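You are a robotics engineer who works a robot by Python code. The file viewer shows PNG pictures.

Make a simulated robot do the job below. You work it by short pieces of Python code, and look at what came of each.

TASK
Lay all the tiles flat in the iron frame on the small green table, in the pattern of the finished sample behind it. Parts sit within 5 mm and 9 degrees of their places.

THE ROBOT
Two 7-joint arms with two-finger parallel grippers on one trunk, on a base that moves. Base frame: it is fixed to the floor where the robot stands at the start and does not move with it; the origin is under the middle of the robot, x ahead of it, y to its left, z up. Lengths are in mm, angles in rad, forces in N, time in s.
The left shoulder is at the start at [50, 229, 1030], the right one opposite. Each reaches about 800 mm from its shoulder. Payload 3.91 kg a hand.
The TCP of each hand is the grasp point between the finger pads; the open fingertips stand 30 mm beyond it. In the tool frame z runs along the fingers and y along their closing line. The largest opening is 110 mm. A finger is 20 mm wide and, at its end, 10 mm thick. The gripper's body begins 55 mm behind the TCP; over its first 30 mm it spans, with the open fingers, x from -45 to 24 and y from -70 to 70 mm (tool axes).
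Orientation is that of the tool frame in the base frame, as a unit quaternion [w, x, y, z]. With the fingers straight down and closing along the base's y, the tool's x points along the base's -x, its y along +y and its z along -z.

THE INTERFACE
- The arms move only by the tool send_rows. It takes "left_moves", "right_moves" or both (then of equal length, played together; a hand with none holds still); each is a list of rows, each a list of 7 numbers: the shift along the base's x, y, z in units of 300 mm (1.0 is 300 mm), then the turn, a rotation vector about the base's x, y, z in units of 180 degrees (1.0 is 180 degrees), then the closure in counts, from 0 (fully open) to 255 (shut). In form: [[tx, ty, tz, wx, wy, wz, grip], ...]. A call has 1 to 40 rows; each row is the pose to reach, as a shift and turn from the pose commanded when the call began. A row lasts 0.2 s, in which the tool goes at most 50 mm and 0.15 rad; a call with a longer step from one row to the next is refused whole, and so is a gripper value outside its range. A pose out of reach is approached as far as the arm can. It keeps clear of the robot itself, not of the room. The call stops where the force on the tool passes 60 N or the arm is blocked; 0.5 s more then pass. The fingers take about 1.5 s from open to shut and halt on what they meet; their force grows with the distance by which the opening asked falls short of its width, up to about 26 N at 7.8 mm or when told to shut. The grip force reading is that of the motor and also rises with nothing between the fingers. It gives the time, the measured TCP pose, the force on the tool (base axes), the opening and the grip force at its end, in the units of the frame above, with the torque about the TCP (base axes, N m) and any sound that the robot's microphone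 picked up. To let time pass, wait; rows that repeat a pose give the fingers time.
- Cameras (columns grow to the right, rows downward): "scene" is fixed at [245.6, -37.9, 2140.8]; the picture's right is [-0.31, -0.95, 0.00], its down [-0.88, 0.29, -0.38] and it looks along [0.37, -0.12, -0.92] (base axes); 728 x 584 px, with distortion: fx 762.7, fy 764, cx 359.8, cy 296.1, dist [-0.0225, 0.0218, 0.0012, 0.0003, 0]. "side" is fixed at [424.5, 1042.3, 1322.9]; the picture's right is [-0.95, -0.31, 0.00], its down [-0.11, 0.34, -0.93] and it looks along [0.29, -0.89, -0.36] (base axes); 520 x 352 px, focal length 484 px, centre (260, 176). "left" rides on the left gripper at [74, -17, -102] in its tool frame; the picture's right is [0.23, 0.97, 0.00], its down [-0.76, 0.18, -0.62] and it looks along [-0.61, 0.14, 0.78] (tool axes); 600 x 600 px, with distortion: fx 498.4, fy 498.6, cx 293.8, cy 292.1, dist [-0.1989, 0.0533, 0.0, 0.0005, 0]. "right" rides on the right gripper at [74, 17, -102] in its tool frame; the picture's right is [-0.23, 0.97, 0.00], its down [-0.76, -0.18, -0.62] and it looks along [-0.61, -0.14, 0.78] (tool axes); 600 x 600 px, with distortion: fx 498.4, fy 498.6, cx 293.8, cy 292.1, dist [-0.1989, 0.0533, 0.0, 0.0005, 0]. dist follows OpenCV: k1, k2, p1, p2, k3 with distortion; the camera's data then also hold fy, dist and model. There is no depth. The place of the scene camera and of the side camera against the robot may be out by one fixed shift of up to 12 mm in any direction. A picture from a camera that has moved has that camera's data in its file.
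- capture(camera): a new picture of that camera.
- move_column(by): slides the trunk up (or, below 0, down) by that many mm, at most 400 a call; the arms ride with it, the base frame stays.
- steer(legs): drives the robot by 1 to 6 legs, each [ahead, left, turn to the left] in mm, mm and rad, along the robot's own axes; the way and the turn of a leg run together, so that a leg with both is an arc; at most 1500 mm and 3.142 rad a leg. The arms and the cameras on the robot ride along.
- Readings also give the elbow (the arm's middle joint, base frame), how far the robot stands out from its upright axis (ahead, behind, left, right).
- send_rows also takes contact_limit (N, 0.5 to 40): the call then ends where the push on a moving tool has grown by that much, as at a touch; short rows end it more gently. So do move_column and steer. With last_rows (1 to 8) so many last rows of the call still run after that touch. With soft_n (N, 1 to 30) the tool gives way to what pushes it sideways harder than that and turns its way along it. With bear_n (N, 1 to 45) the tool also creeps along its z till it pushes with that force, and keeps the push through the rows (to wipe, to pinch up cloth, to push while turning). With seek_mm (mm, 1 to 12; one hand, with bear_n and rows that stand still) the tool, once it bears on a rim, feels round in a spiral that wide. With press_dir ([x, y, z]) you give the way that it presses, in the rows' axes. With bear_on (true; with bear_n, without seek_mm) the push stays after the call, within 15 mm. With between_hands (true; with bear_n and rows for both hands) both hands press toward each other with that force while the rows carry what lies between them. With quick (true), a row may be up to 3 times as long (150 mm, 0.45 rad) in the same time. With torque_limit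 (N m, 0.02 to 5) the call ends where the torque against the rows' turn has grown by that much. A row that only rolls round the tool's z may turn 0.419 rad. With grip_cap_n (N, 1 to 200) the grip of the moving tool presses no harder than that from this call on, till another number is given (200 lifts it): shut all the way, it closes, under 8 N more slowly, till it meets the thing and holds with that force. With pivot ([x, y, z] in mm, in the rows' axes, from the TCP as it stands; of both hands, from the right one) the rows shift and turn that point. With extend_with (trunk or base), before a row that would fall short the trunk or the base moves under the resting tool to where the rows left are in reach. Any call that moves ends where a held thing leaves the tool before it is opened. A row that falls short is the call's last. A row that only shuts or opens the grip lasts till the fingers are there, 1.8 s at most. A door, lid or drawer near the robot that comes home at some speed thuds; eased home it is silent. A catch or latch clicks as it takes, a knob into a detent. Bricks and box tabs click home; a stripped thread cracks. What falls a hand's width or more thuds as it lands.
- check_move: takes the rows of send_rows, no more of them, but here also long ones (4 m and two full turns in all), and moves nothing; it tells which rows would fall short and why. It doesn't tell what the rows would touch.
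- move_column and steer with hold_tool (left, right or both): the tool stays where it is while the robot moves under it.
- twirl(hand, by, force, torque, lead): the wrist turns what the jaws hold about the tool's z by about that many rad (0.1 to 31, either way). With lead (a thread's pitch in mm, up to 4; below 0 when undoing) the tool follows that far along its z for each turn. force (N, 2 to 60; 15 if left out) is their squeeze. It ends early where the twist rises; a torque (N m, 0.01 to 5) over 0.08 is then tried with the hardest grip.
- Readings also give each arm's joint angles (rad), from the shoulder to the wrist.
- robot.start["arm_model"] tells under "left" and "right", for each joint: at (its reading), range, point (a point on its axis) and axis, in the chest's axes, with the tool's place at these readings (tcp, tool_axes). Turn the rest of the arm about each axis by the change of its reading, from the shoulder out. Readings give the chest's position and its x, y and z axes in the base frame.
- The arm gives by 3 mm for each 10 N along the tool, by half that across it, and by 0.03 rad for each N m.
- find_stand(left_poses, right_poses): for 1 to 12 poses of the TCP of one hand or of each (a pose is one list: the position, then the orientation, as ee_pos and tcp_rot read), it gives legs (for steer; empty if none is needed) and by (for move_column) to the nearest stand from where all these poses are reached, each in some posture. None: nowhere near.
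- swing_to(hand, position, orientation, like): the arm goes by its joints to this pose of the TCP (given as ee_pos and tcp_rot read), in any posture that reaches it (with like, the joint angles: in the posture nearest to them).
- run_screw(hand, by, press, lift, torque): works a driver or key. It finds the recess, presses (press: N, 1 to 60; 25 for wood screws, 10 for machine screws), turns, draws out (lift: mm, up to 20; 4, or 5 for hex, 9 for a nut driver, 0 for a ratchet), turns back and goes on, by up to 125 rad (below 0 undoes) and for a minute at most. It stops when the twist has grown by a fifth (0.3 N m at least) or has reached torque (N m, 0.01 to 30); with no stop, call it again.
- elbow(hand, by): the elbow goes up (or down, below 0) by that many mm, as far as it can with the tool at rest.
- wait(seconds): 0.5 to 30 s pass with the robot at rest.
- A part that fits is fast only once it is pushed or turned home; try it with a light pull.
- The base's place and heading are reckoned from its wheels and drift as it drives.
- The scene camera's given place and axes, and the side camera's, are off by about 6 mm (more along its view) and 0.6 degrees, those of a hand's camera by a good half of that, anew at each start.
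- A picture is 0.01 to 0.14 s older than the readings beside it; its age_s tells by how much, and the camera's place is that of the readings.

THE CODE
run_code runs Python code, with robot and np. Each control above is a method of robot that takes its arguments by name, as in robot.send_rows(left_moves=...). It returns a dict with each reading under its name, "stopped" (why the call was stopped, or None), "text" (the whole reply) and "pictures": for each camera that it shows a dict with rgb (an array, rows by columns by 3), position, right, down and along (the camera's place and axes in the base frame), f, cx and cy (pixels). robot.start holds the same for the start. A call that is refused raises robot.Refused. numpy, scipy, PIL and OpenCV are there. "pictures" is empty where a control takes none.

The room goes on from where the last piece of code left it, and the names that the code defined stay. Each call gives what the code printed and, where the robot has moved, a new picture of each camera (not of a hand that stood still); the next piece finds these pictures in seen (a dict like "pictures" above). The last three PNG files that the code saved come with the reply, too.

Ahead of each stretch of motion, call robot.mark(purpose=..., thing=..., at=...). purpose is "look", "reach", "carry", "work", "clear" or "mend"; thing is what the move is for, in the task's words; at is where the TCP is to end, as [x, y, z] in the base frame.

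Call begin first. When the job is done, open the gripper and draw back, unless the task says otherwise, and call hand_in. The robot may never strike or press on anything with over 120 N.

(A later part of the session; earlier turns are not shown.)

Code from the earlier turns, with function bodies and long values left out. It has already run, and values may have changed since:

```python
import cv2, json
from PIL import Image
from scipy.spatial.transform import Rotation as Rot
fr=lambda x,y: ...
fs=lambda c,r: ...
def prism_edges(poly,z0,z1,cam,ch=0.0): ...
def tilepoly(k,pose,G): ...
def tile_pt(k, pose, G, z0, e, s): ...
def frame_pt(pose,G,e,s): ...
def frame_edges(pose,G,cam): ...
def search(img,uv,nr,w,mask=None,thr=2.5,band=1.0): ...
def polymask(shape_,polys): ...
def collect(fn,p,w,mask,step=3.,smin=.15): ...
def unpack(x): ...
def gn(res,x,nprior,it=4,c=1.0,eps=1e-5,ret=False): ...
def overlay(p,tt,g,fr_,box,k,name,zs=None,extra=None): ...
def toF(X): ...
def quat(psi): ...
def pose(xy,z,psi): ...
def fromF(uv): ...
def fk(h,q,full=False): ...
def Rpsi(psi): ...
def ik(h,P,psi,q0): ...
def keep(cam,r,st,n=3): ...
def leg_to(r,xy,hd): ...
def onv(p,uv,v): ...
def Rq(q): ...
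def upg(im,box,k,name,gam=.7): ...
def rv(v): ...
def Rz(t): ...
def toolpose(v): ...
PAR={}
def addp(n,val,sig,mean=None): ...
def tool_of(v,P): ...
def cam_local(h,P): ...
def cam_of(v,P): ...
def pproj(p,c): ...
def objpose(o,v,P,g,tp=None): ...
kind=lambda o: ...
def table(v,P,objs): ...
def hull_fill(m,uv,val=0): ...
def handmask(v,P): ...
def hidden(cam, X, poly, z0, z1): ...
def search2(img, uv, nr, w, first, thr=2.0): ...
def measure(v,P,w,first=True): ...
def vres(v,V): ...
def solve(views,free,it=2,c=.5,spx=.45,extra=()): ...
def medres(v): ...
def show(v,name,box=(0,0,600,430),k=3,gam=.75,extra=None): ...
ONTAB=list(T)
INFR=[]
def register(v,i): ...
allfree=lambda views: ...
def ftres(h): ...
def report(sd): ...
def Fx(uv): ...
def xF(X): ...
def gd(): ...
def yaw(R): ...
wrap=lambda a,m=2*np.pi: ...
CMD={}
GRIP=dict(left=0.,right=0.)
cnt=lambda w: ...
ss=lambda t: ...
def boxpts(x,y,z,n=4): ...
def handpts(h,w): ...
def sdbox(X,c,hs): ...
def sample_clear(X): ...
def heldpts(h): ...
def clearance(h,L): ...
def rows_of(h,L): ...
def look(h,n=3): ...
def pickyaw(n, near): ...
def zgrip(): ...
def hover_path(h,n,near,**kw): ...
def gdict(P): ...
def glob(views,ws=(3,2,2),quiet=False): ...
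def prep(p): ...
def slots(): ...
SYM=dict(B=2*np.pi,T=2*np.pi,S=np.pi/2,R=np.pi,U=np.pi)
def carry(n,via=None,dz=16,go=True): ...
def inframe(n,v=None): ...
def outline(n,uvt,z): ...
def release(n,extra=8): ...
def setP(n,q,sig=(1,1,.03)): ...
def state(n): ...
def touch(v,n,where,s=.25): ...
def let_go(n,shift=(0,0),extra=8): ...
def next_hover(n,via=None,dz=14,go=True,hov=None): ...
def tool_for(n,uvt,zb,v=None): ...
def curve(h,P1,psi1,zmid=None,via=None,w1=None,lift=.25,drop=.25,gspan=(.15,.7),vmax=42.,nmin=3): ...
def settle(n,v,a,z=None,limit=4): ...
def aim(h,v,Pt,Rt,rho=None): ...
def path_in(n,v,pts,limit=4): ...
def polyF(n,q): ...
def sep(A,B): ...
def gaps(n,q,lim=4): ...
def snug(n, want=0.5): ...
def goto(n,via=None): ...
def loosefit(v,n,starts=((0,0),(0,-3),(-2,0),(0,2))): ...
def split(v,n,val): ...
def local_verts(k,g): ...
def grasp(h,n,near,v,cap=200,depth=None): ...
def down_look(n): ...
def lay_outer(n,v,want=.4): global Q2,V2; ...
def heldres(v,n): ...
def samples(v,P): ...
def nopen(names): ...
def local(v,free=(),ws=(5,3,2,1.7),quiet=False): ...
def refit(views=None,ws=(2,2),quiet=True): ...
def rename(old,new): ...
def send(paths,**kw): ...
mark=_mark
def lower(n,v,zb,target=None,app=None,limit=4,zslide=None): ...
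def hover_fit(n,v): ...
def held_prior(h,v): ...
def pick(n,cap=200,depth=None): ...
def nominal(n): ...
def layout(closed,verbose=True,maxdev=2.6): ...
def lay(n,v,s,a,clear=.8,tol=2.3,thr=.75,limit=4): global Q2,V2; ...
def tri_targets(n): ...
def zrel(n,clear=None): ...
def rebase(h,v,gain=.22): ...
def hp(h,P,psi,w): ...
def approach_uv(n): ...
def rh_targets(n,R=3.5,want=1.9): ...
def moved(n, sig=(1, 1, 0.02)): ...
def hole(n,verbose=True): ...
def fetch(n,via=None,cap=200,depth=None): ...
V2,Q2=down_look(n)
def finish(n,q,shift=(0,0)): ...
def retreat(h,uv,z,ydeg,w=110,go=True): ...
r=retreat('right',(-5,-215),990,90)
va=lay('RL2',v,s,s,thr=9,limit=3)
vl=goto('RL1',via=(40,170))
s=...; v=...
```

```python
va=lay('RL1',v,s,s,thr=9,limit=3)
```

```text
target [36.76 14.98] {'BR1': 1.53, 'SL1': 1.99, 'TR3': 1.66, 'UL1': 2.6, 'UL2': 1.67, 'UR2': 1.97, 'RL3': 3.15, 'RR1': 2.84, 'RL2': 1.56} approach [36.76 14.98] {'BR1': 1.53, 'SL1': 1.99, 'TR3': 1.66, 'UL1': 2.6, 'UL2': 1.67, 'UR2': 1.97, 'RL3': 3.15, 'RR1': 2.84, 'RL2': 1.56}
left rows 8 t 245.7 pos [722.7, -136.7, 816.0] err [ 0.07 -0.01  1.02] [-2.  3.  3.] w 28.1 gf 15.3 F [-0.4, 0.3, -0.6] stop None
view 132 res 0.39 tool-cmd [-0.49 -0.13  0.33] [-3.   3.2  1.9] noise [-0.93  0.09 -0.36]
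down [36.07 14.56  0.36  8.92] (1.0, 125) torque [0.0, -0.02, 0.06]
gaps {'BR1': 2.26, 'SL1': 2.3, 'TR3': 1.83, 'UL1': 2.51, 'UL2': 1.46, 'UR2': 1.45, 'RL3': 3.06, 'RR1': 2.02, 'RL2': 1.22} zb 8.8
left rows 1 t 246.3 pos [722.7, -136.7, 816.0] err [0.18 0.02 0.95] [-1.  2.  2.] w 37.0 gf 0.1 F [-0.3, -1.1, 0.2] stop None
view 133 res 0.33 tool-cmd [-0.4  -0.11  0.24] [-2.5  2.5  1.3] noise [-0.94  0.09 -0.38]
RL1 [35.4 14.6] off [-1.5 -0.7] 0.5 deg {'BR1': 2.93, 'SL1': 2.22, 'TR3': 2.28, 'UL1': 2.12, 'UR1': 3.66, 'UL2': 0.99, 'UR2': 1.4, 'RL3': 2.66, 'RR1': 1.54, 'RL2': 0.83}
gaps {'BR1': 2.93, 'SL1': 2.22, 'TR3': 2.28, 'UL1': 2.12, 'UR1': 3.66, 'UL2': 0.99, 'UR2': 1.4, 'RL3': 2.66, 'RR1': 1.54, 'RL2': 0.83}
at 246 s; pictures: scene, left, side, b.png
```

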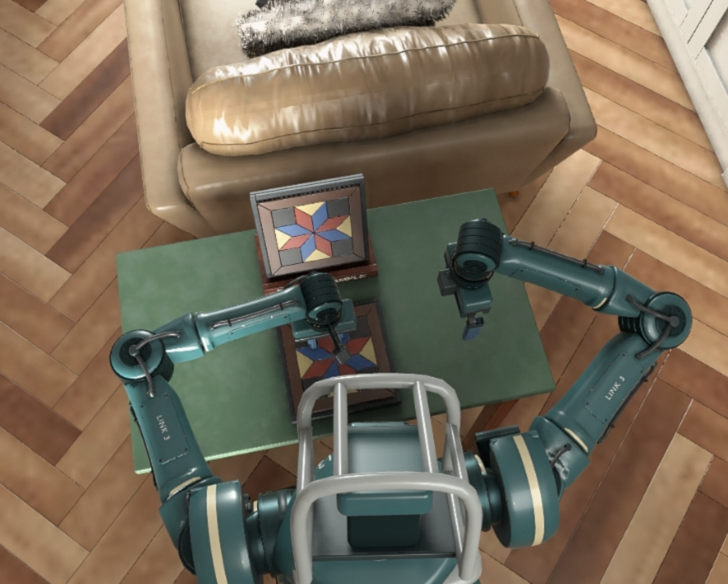

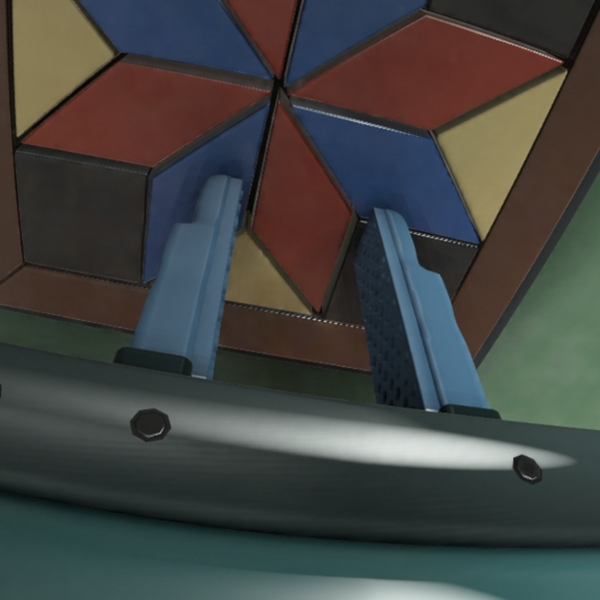

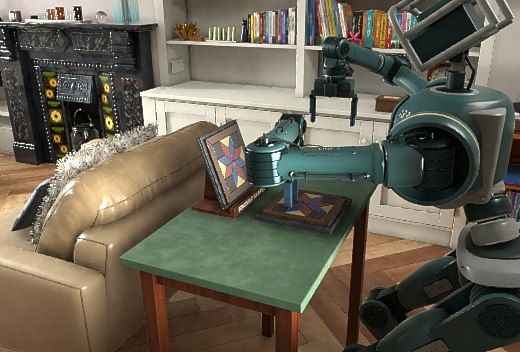

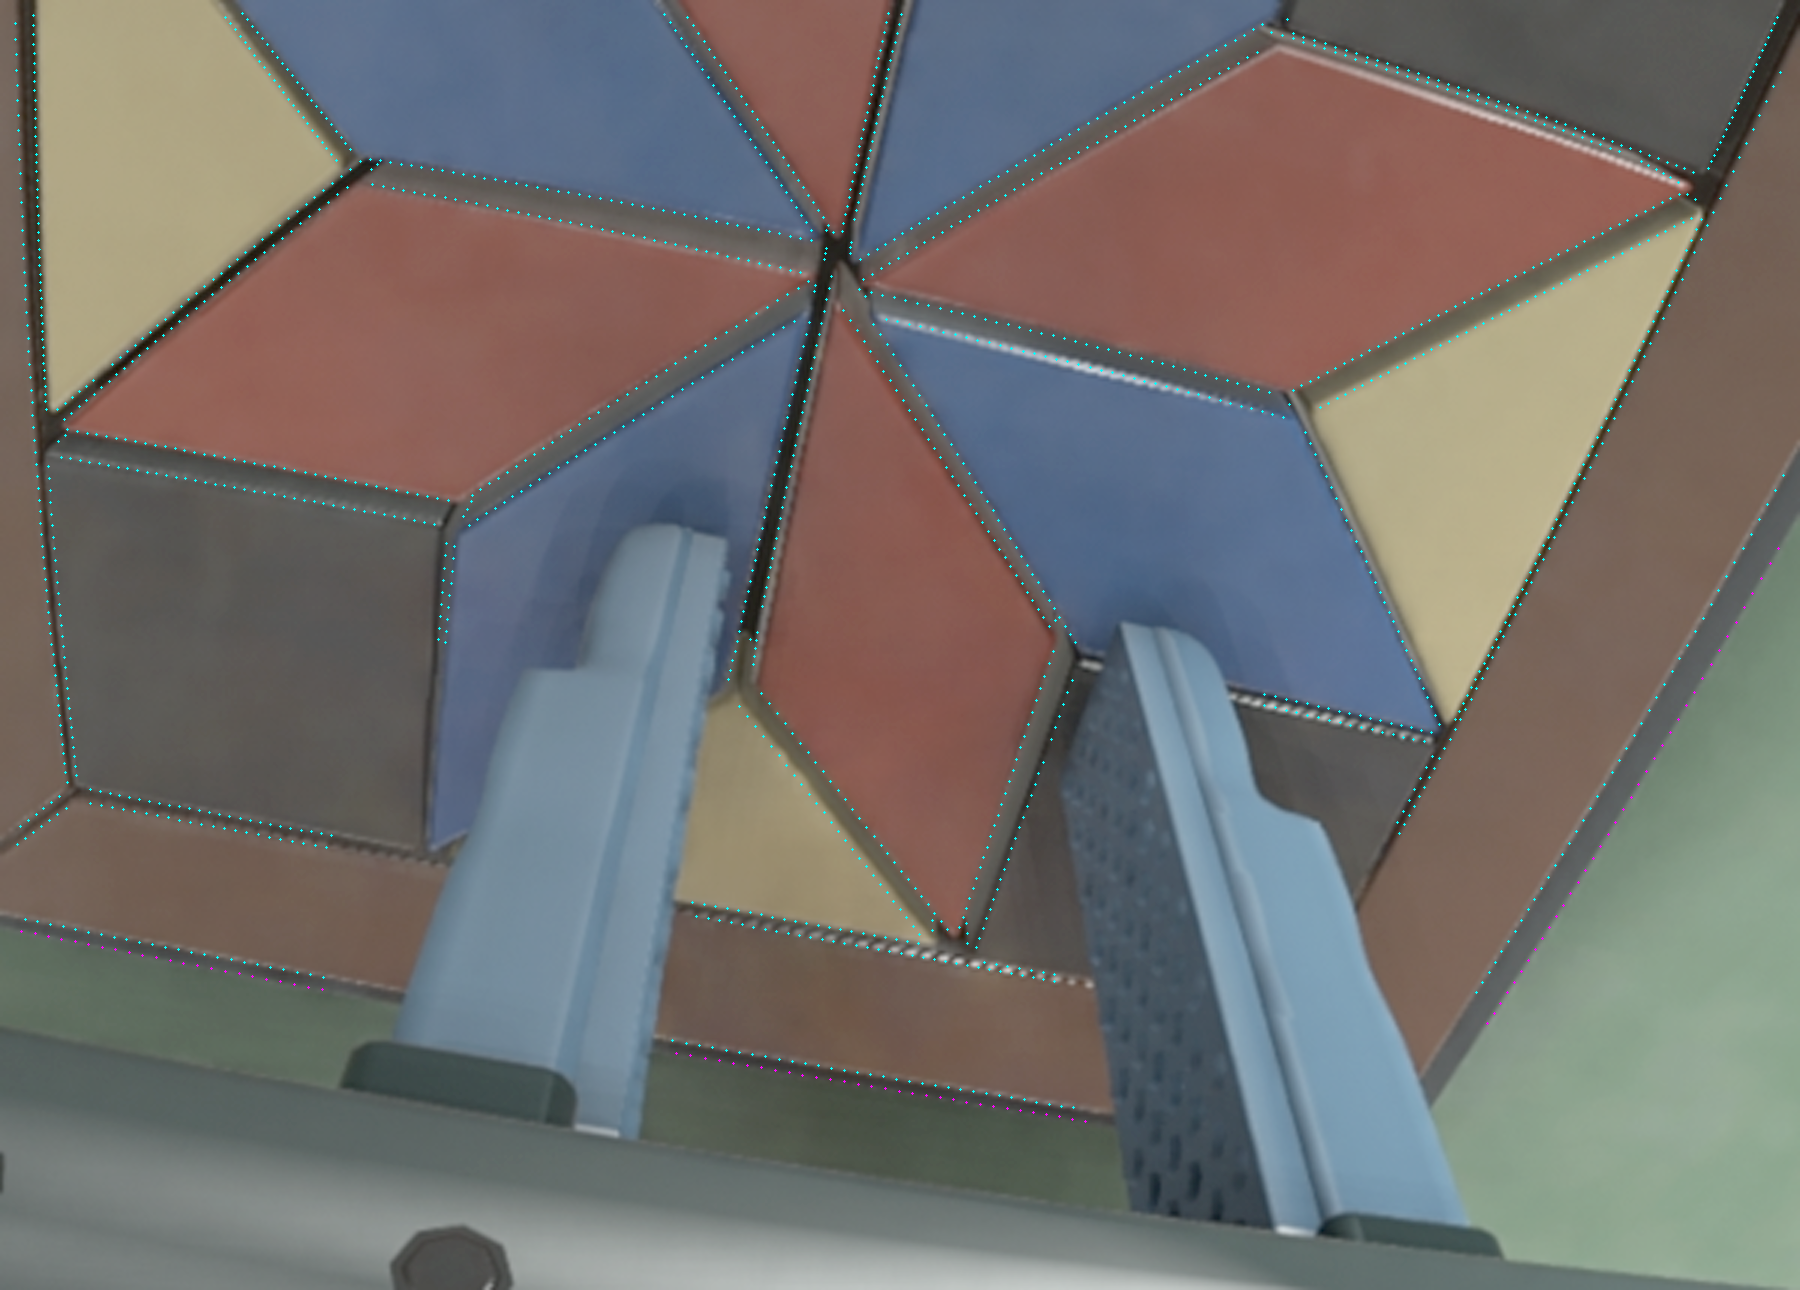

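```python
r=retreat('left',(-50,140),995,-45)
vl=look('left');local(vl,ws=(5,3,2));vr=look('right');local(vr,ws=(5,3,2))
show(vl,'a.png',gam=.6)
Image.fromarray(cv2.resize(vl['p']['rgb'][60:420,60:540],None,fx=3.5,fy=3.5,interpolation=cv2.INTER_CUBIC)).save('b.png')
p=robot.capture(camera='side')['pictures']['side'];q=robot.capture(camera='scene')['pictures']['scene']
A=cv2.resize(p['rgb'][110:250,180:370],None,fx=6,fy=6,interpolation=cv2.INTER_CUBIC);B=cv2.resize(q['rgb'][165:445,230:430],None,fx=3,fy=3,interpolation=cv2.INTER_CUBIC)
Image.fromarray(np.hstack([A,B])).save('c.png')
```

```text
clear (115, 128) 10 [array([ 0.,  0., 10.]), array([-2.,  3., 36.]), array([-8., 15., 71.])]
left rows 10 t 248.8 pos [649.4, -0.9, 994.8] err [-1.59  1.87 -0.2 ] [-4.  2. -1.] w 110.0 gf 0.0 F [0.5, 0.9, 0.0] stop None
view 134 res 0.37 tool-cmd [-1.06  0.57 -0.88] [-3.2  2.7  0. ] noise [ 0.29 -0.84 -0.31]
view 135 res 0.44 tool-cmd [ 0.37  0.92 -1.41] [-5.6  2.3  3.5] noise [ 0.12  0.4  -0.28]
at 249 s; pictures: scene, left, side, a.png, b.png, c.png
```

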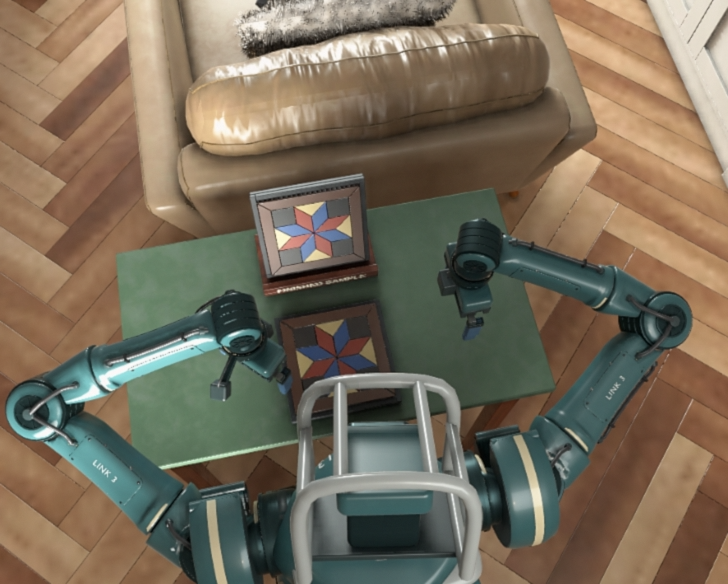

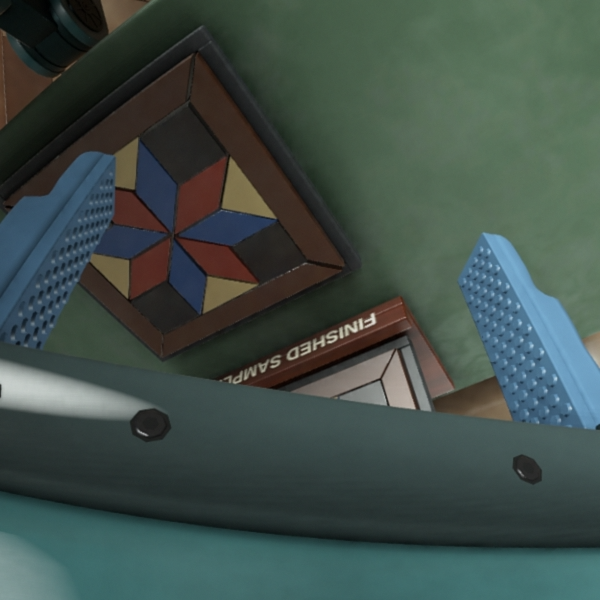

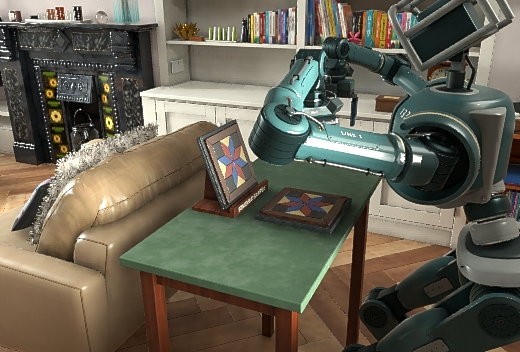

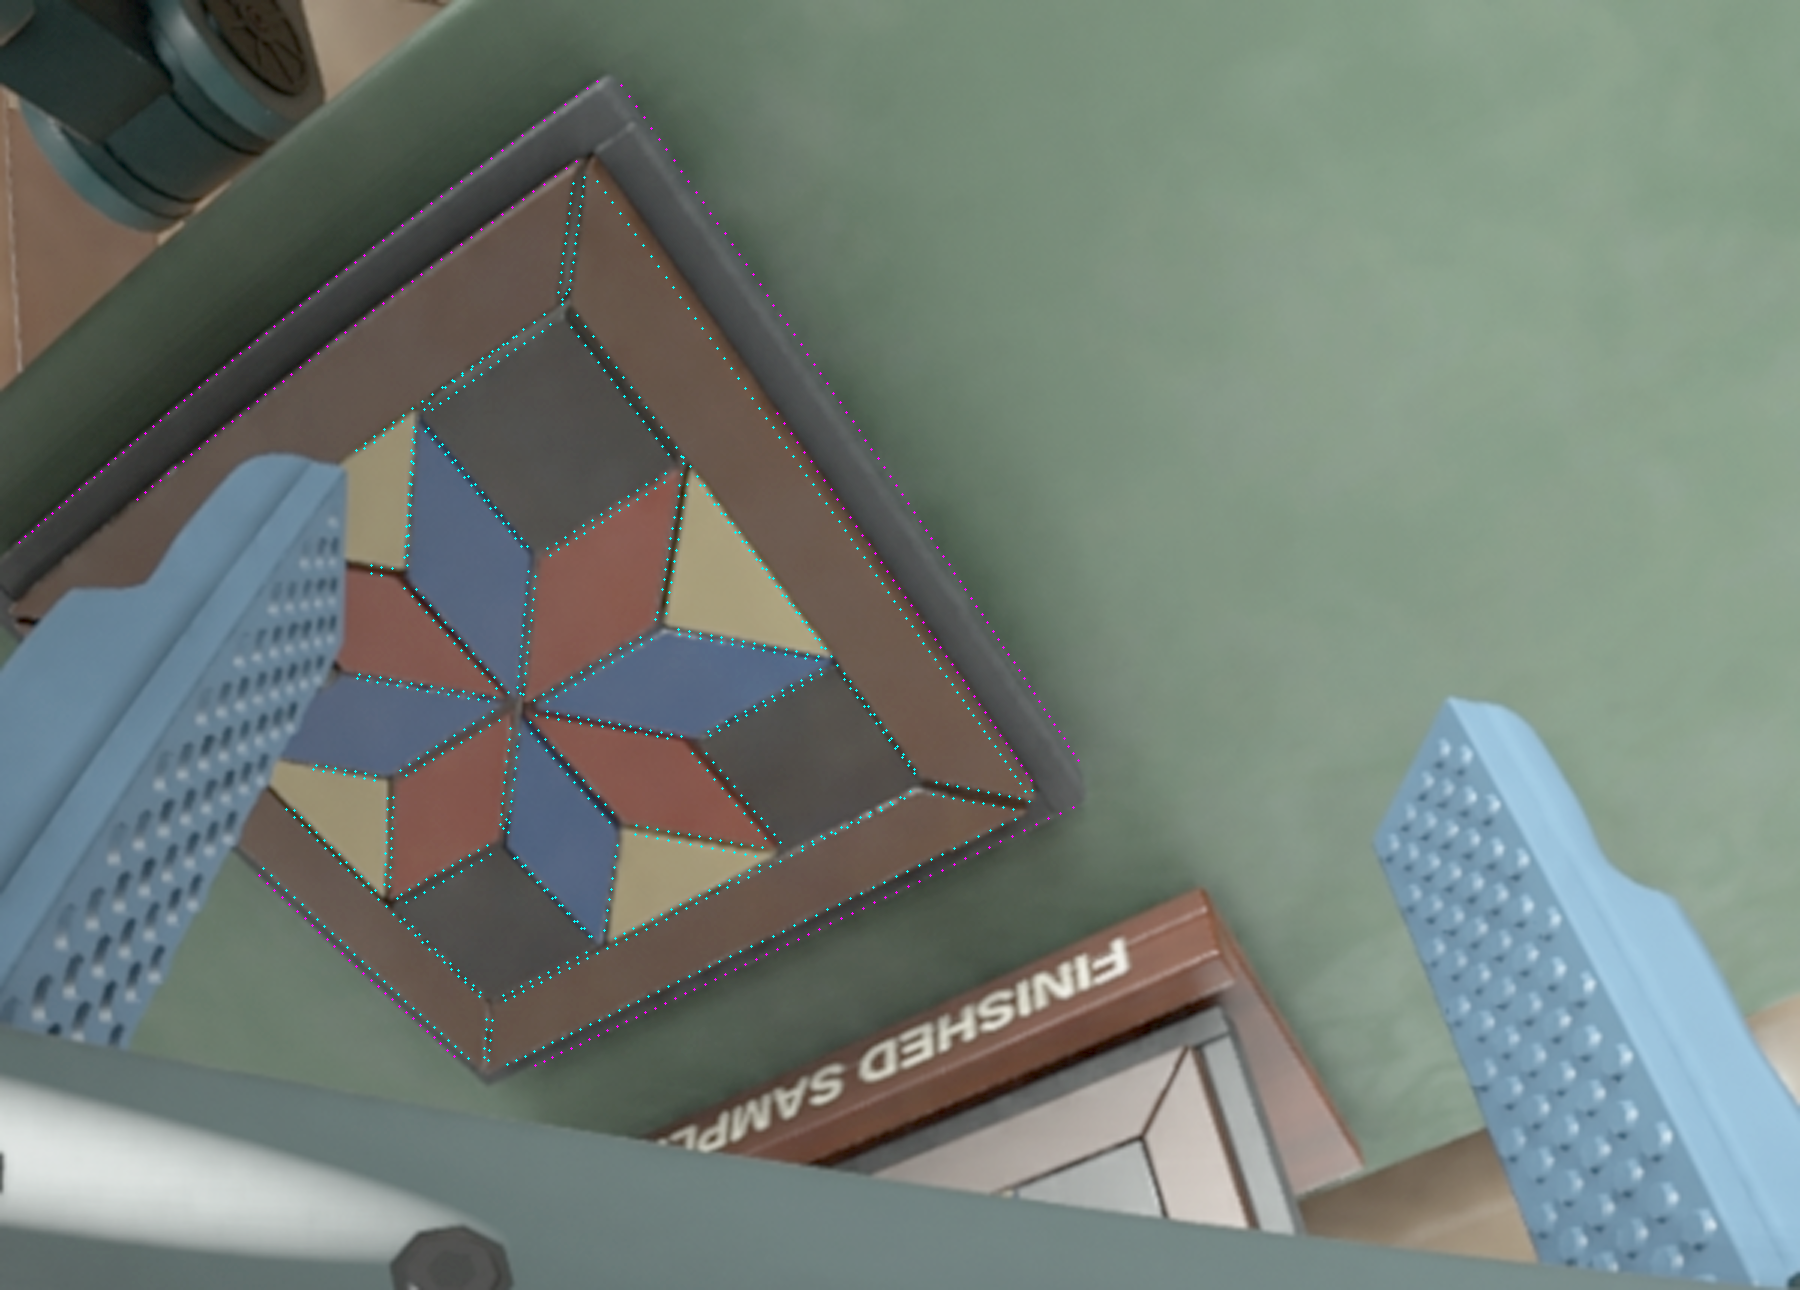

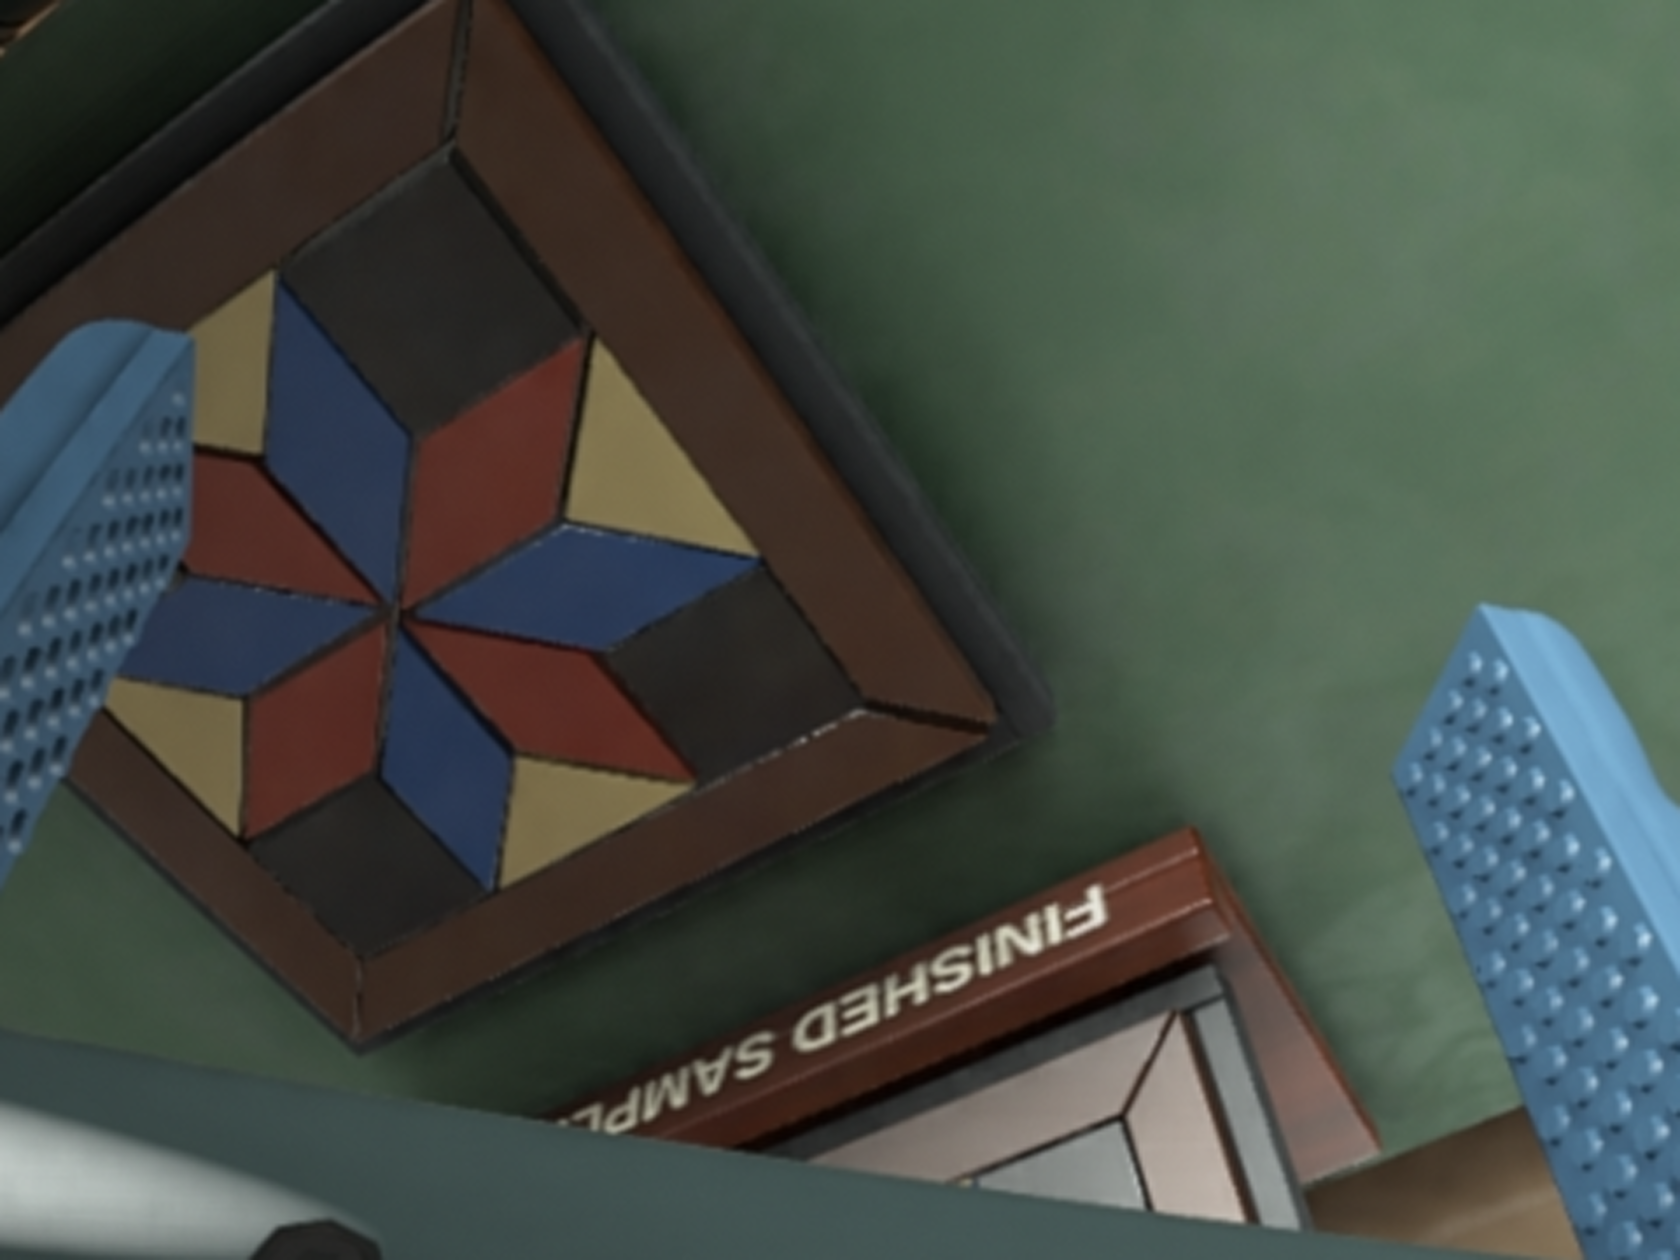

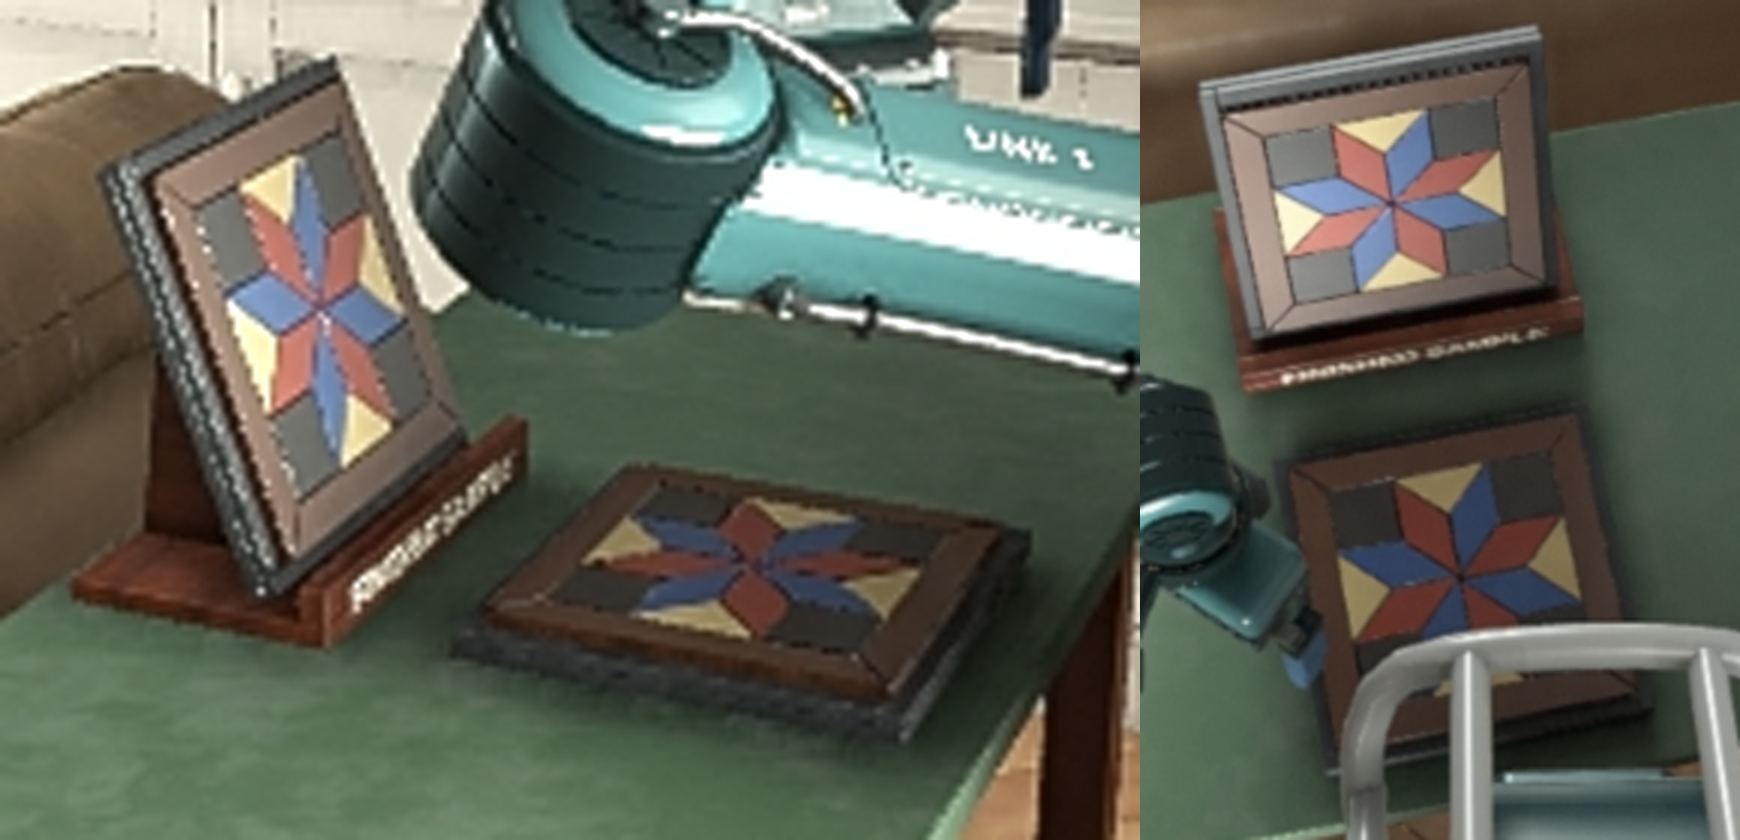

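```python
refit(quiet=True)
W=[]
for n in INFR:
    q=inframe(n);s=nominal(n);W.append((n,round(float(np.linalg.norm(q[:2]-s[:2])),1),round(float(np.degrees(wrap(q[2]-s[2],SYM[n[0]]))),1)))
print(len(INFR),ONTAB,W);print('worst',max(w[1] for w in W),max(abs(w[2]) for w in W))
show(vr,'a.png',(150,150,520,400),4,gam=.6)
```

```text
BR2 [  0.8 -83.6] off [ 0.8 -0.3] -0.0 deg
BL1 [-0.7 83.6] off [-0.7  0.3] -0.1 deg
BR1 [83.6 -1. ] off [ 0.3 -1. ] -0.1 deg
BL2 [-83.5  -0.3] off [-0.2 -0.3] -0.0 deg
SR1 [ 51.1 -51.8] off [-0.6 -0.1] -0.2 deg
SL1 [52.1 52. ] off [0.4 0.3] 0.1 deg
SR2 [-52.1 -52.3] off [-0.3 -0.5] 0.0 deg
SL2 [-50.4  50.6] off [ 1.4 -1.2] 0.2 deg
TR2 [ -1.4 -57.6] off [-1.4  0.3] -0.4 deg
TL1 [-58.3   1.7] off [-0.4  1.7] -0.4 deg
TR3 [57.4 -1.1] off [-0.5 -1.1] 0.1 deg
TR1 [ 1.  58.4] off [1.  0.5] 0.3 deg
UL1 [-36.4  15.1] off [ 0.6 -0.2] 0.2 deg
UR1 [-17.  -36.8] off [-1.7  0.2] 0.7 deg
UL2 [16.3 37.8] off [1.  0.8] 0.2 deg
UR2 [ 37.3 -16.5] off [ 0.3 -1.2] -0.6 deg
RL3 [-37.9 -15.4] off [-0.9 -0.1] 0.8 deg
RR1 [ 14.  -36.4] off [-1.3  0.6] -0.3 deg
RL2 [-14.3  36. ] off [ 1. -1.] -0.1 deg
RL1 [35.7 14.6] off [-1.3 -0.7] 0.5 deg
20 [] [('BR2', 1.4, -0.0), ('BL1', 1.3, -0.1), ('BR1', 1.5, -0.1), ('BL2', 1.1, -0.0), ('SR1', 1.2, -0.2), ('SL1', 1.9, 0.1), ('SR2', 2.1, 0.0), ('SL2', 0.4, 0.2), ('TR2', 1.6, -0.4), ('TL1', 2.2, -0.4), ('TR3', 1.1, 0.1), ('TR1', 1.8, 0.3), ('UL1', 0.6, 0.2), ('UR1', 2.3, 0.7), ('UL2', 2.4, 0.2), ('UR2', 2.2, -0.6), ('RL3', 2.1, 0.8), ('RR1', 1.0, -0.3), ('RL2', 0.6, -0.1), ('RL1', 0.3, 0.5)]
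worst 2.4 0.8
at 249 s; pictures: a.png
```

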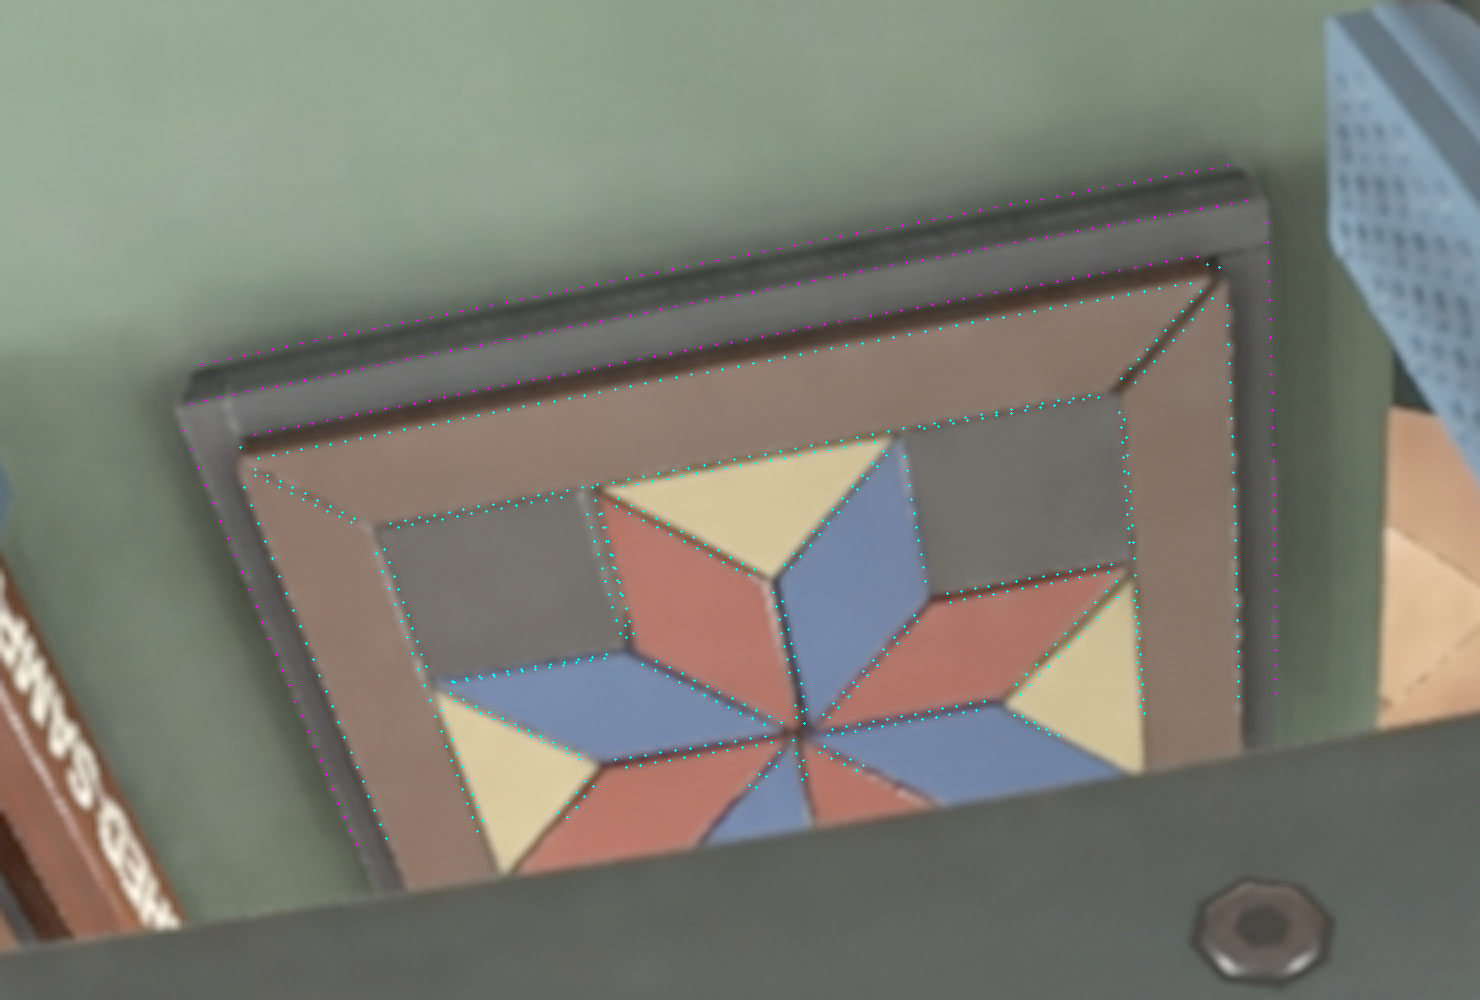

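Request:
hand_in()

```text
Handed in.
```

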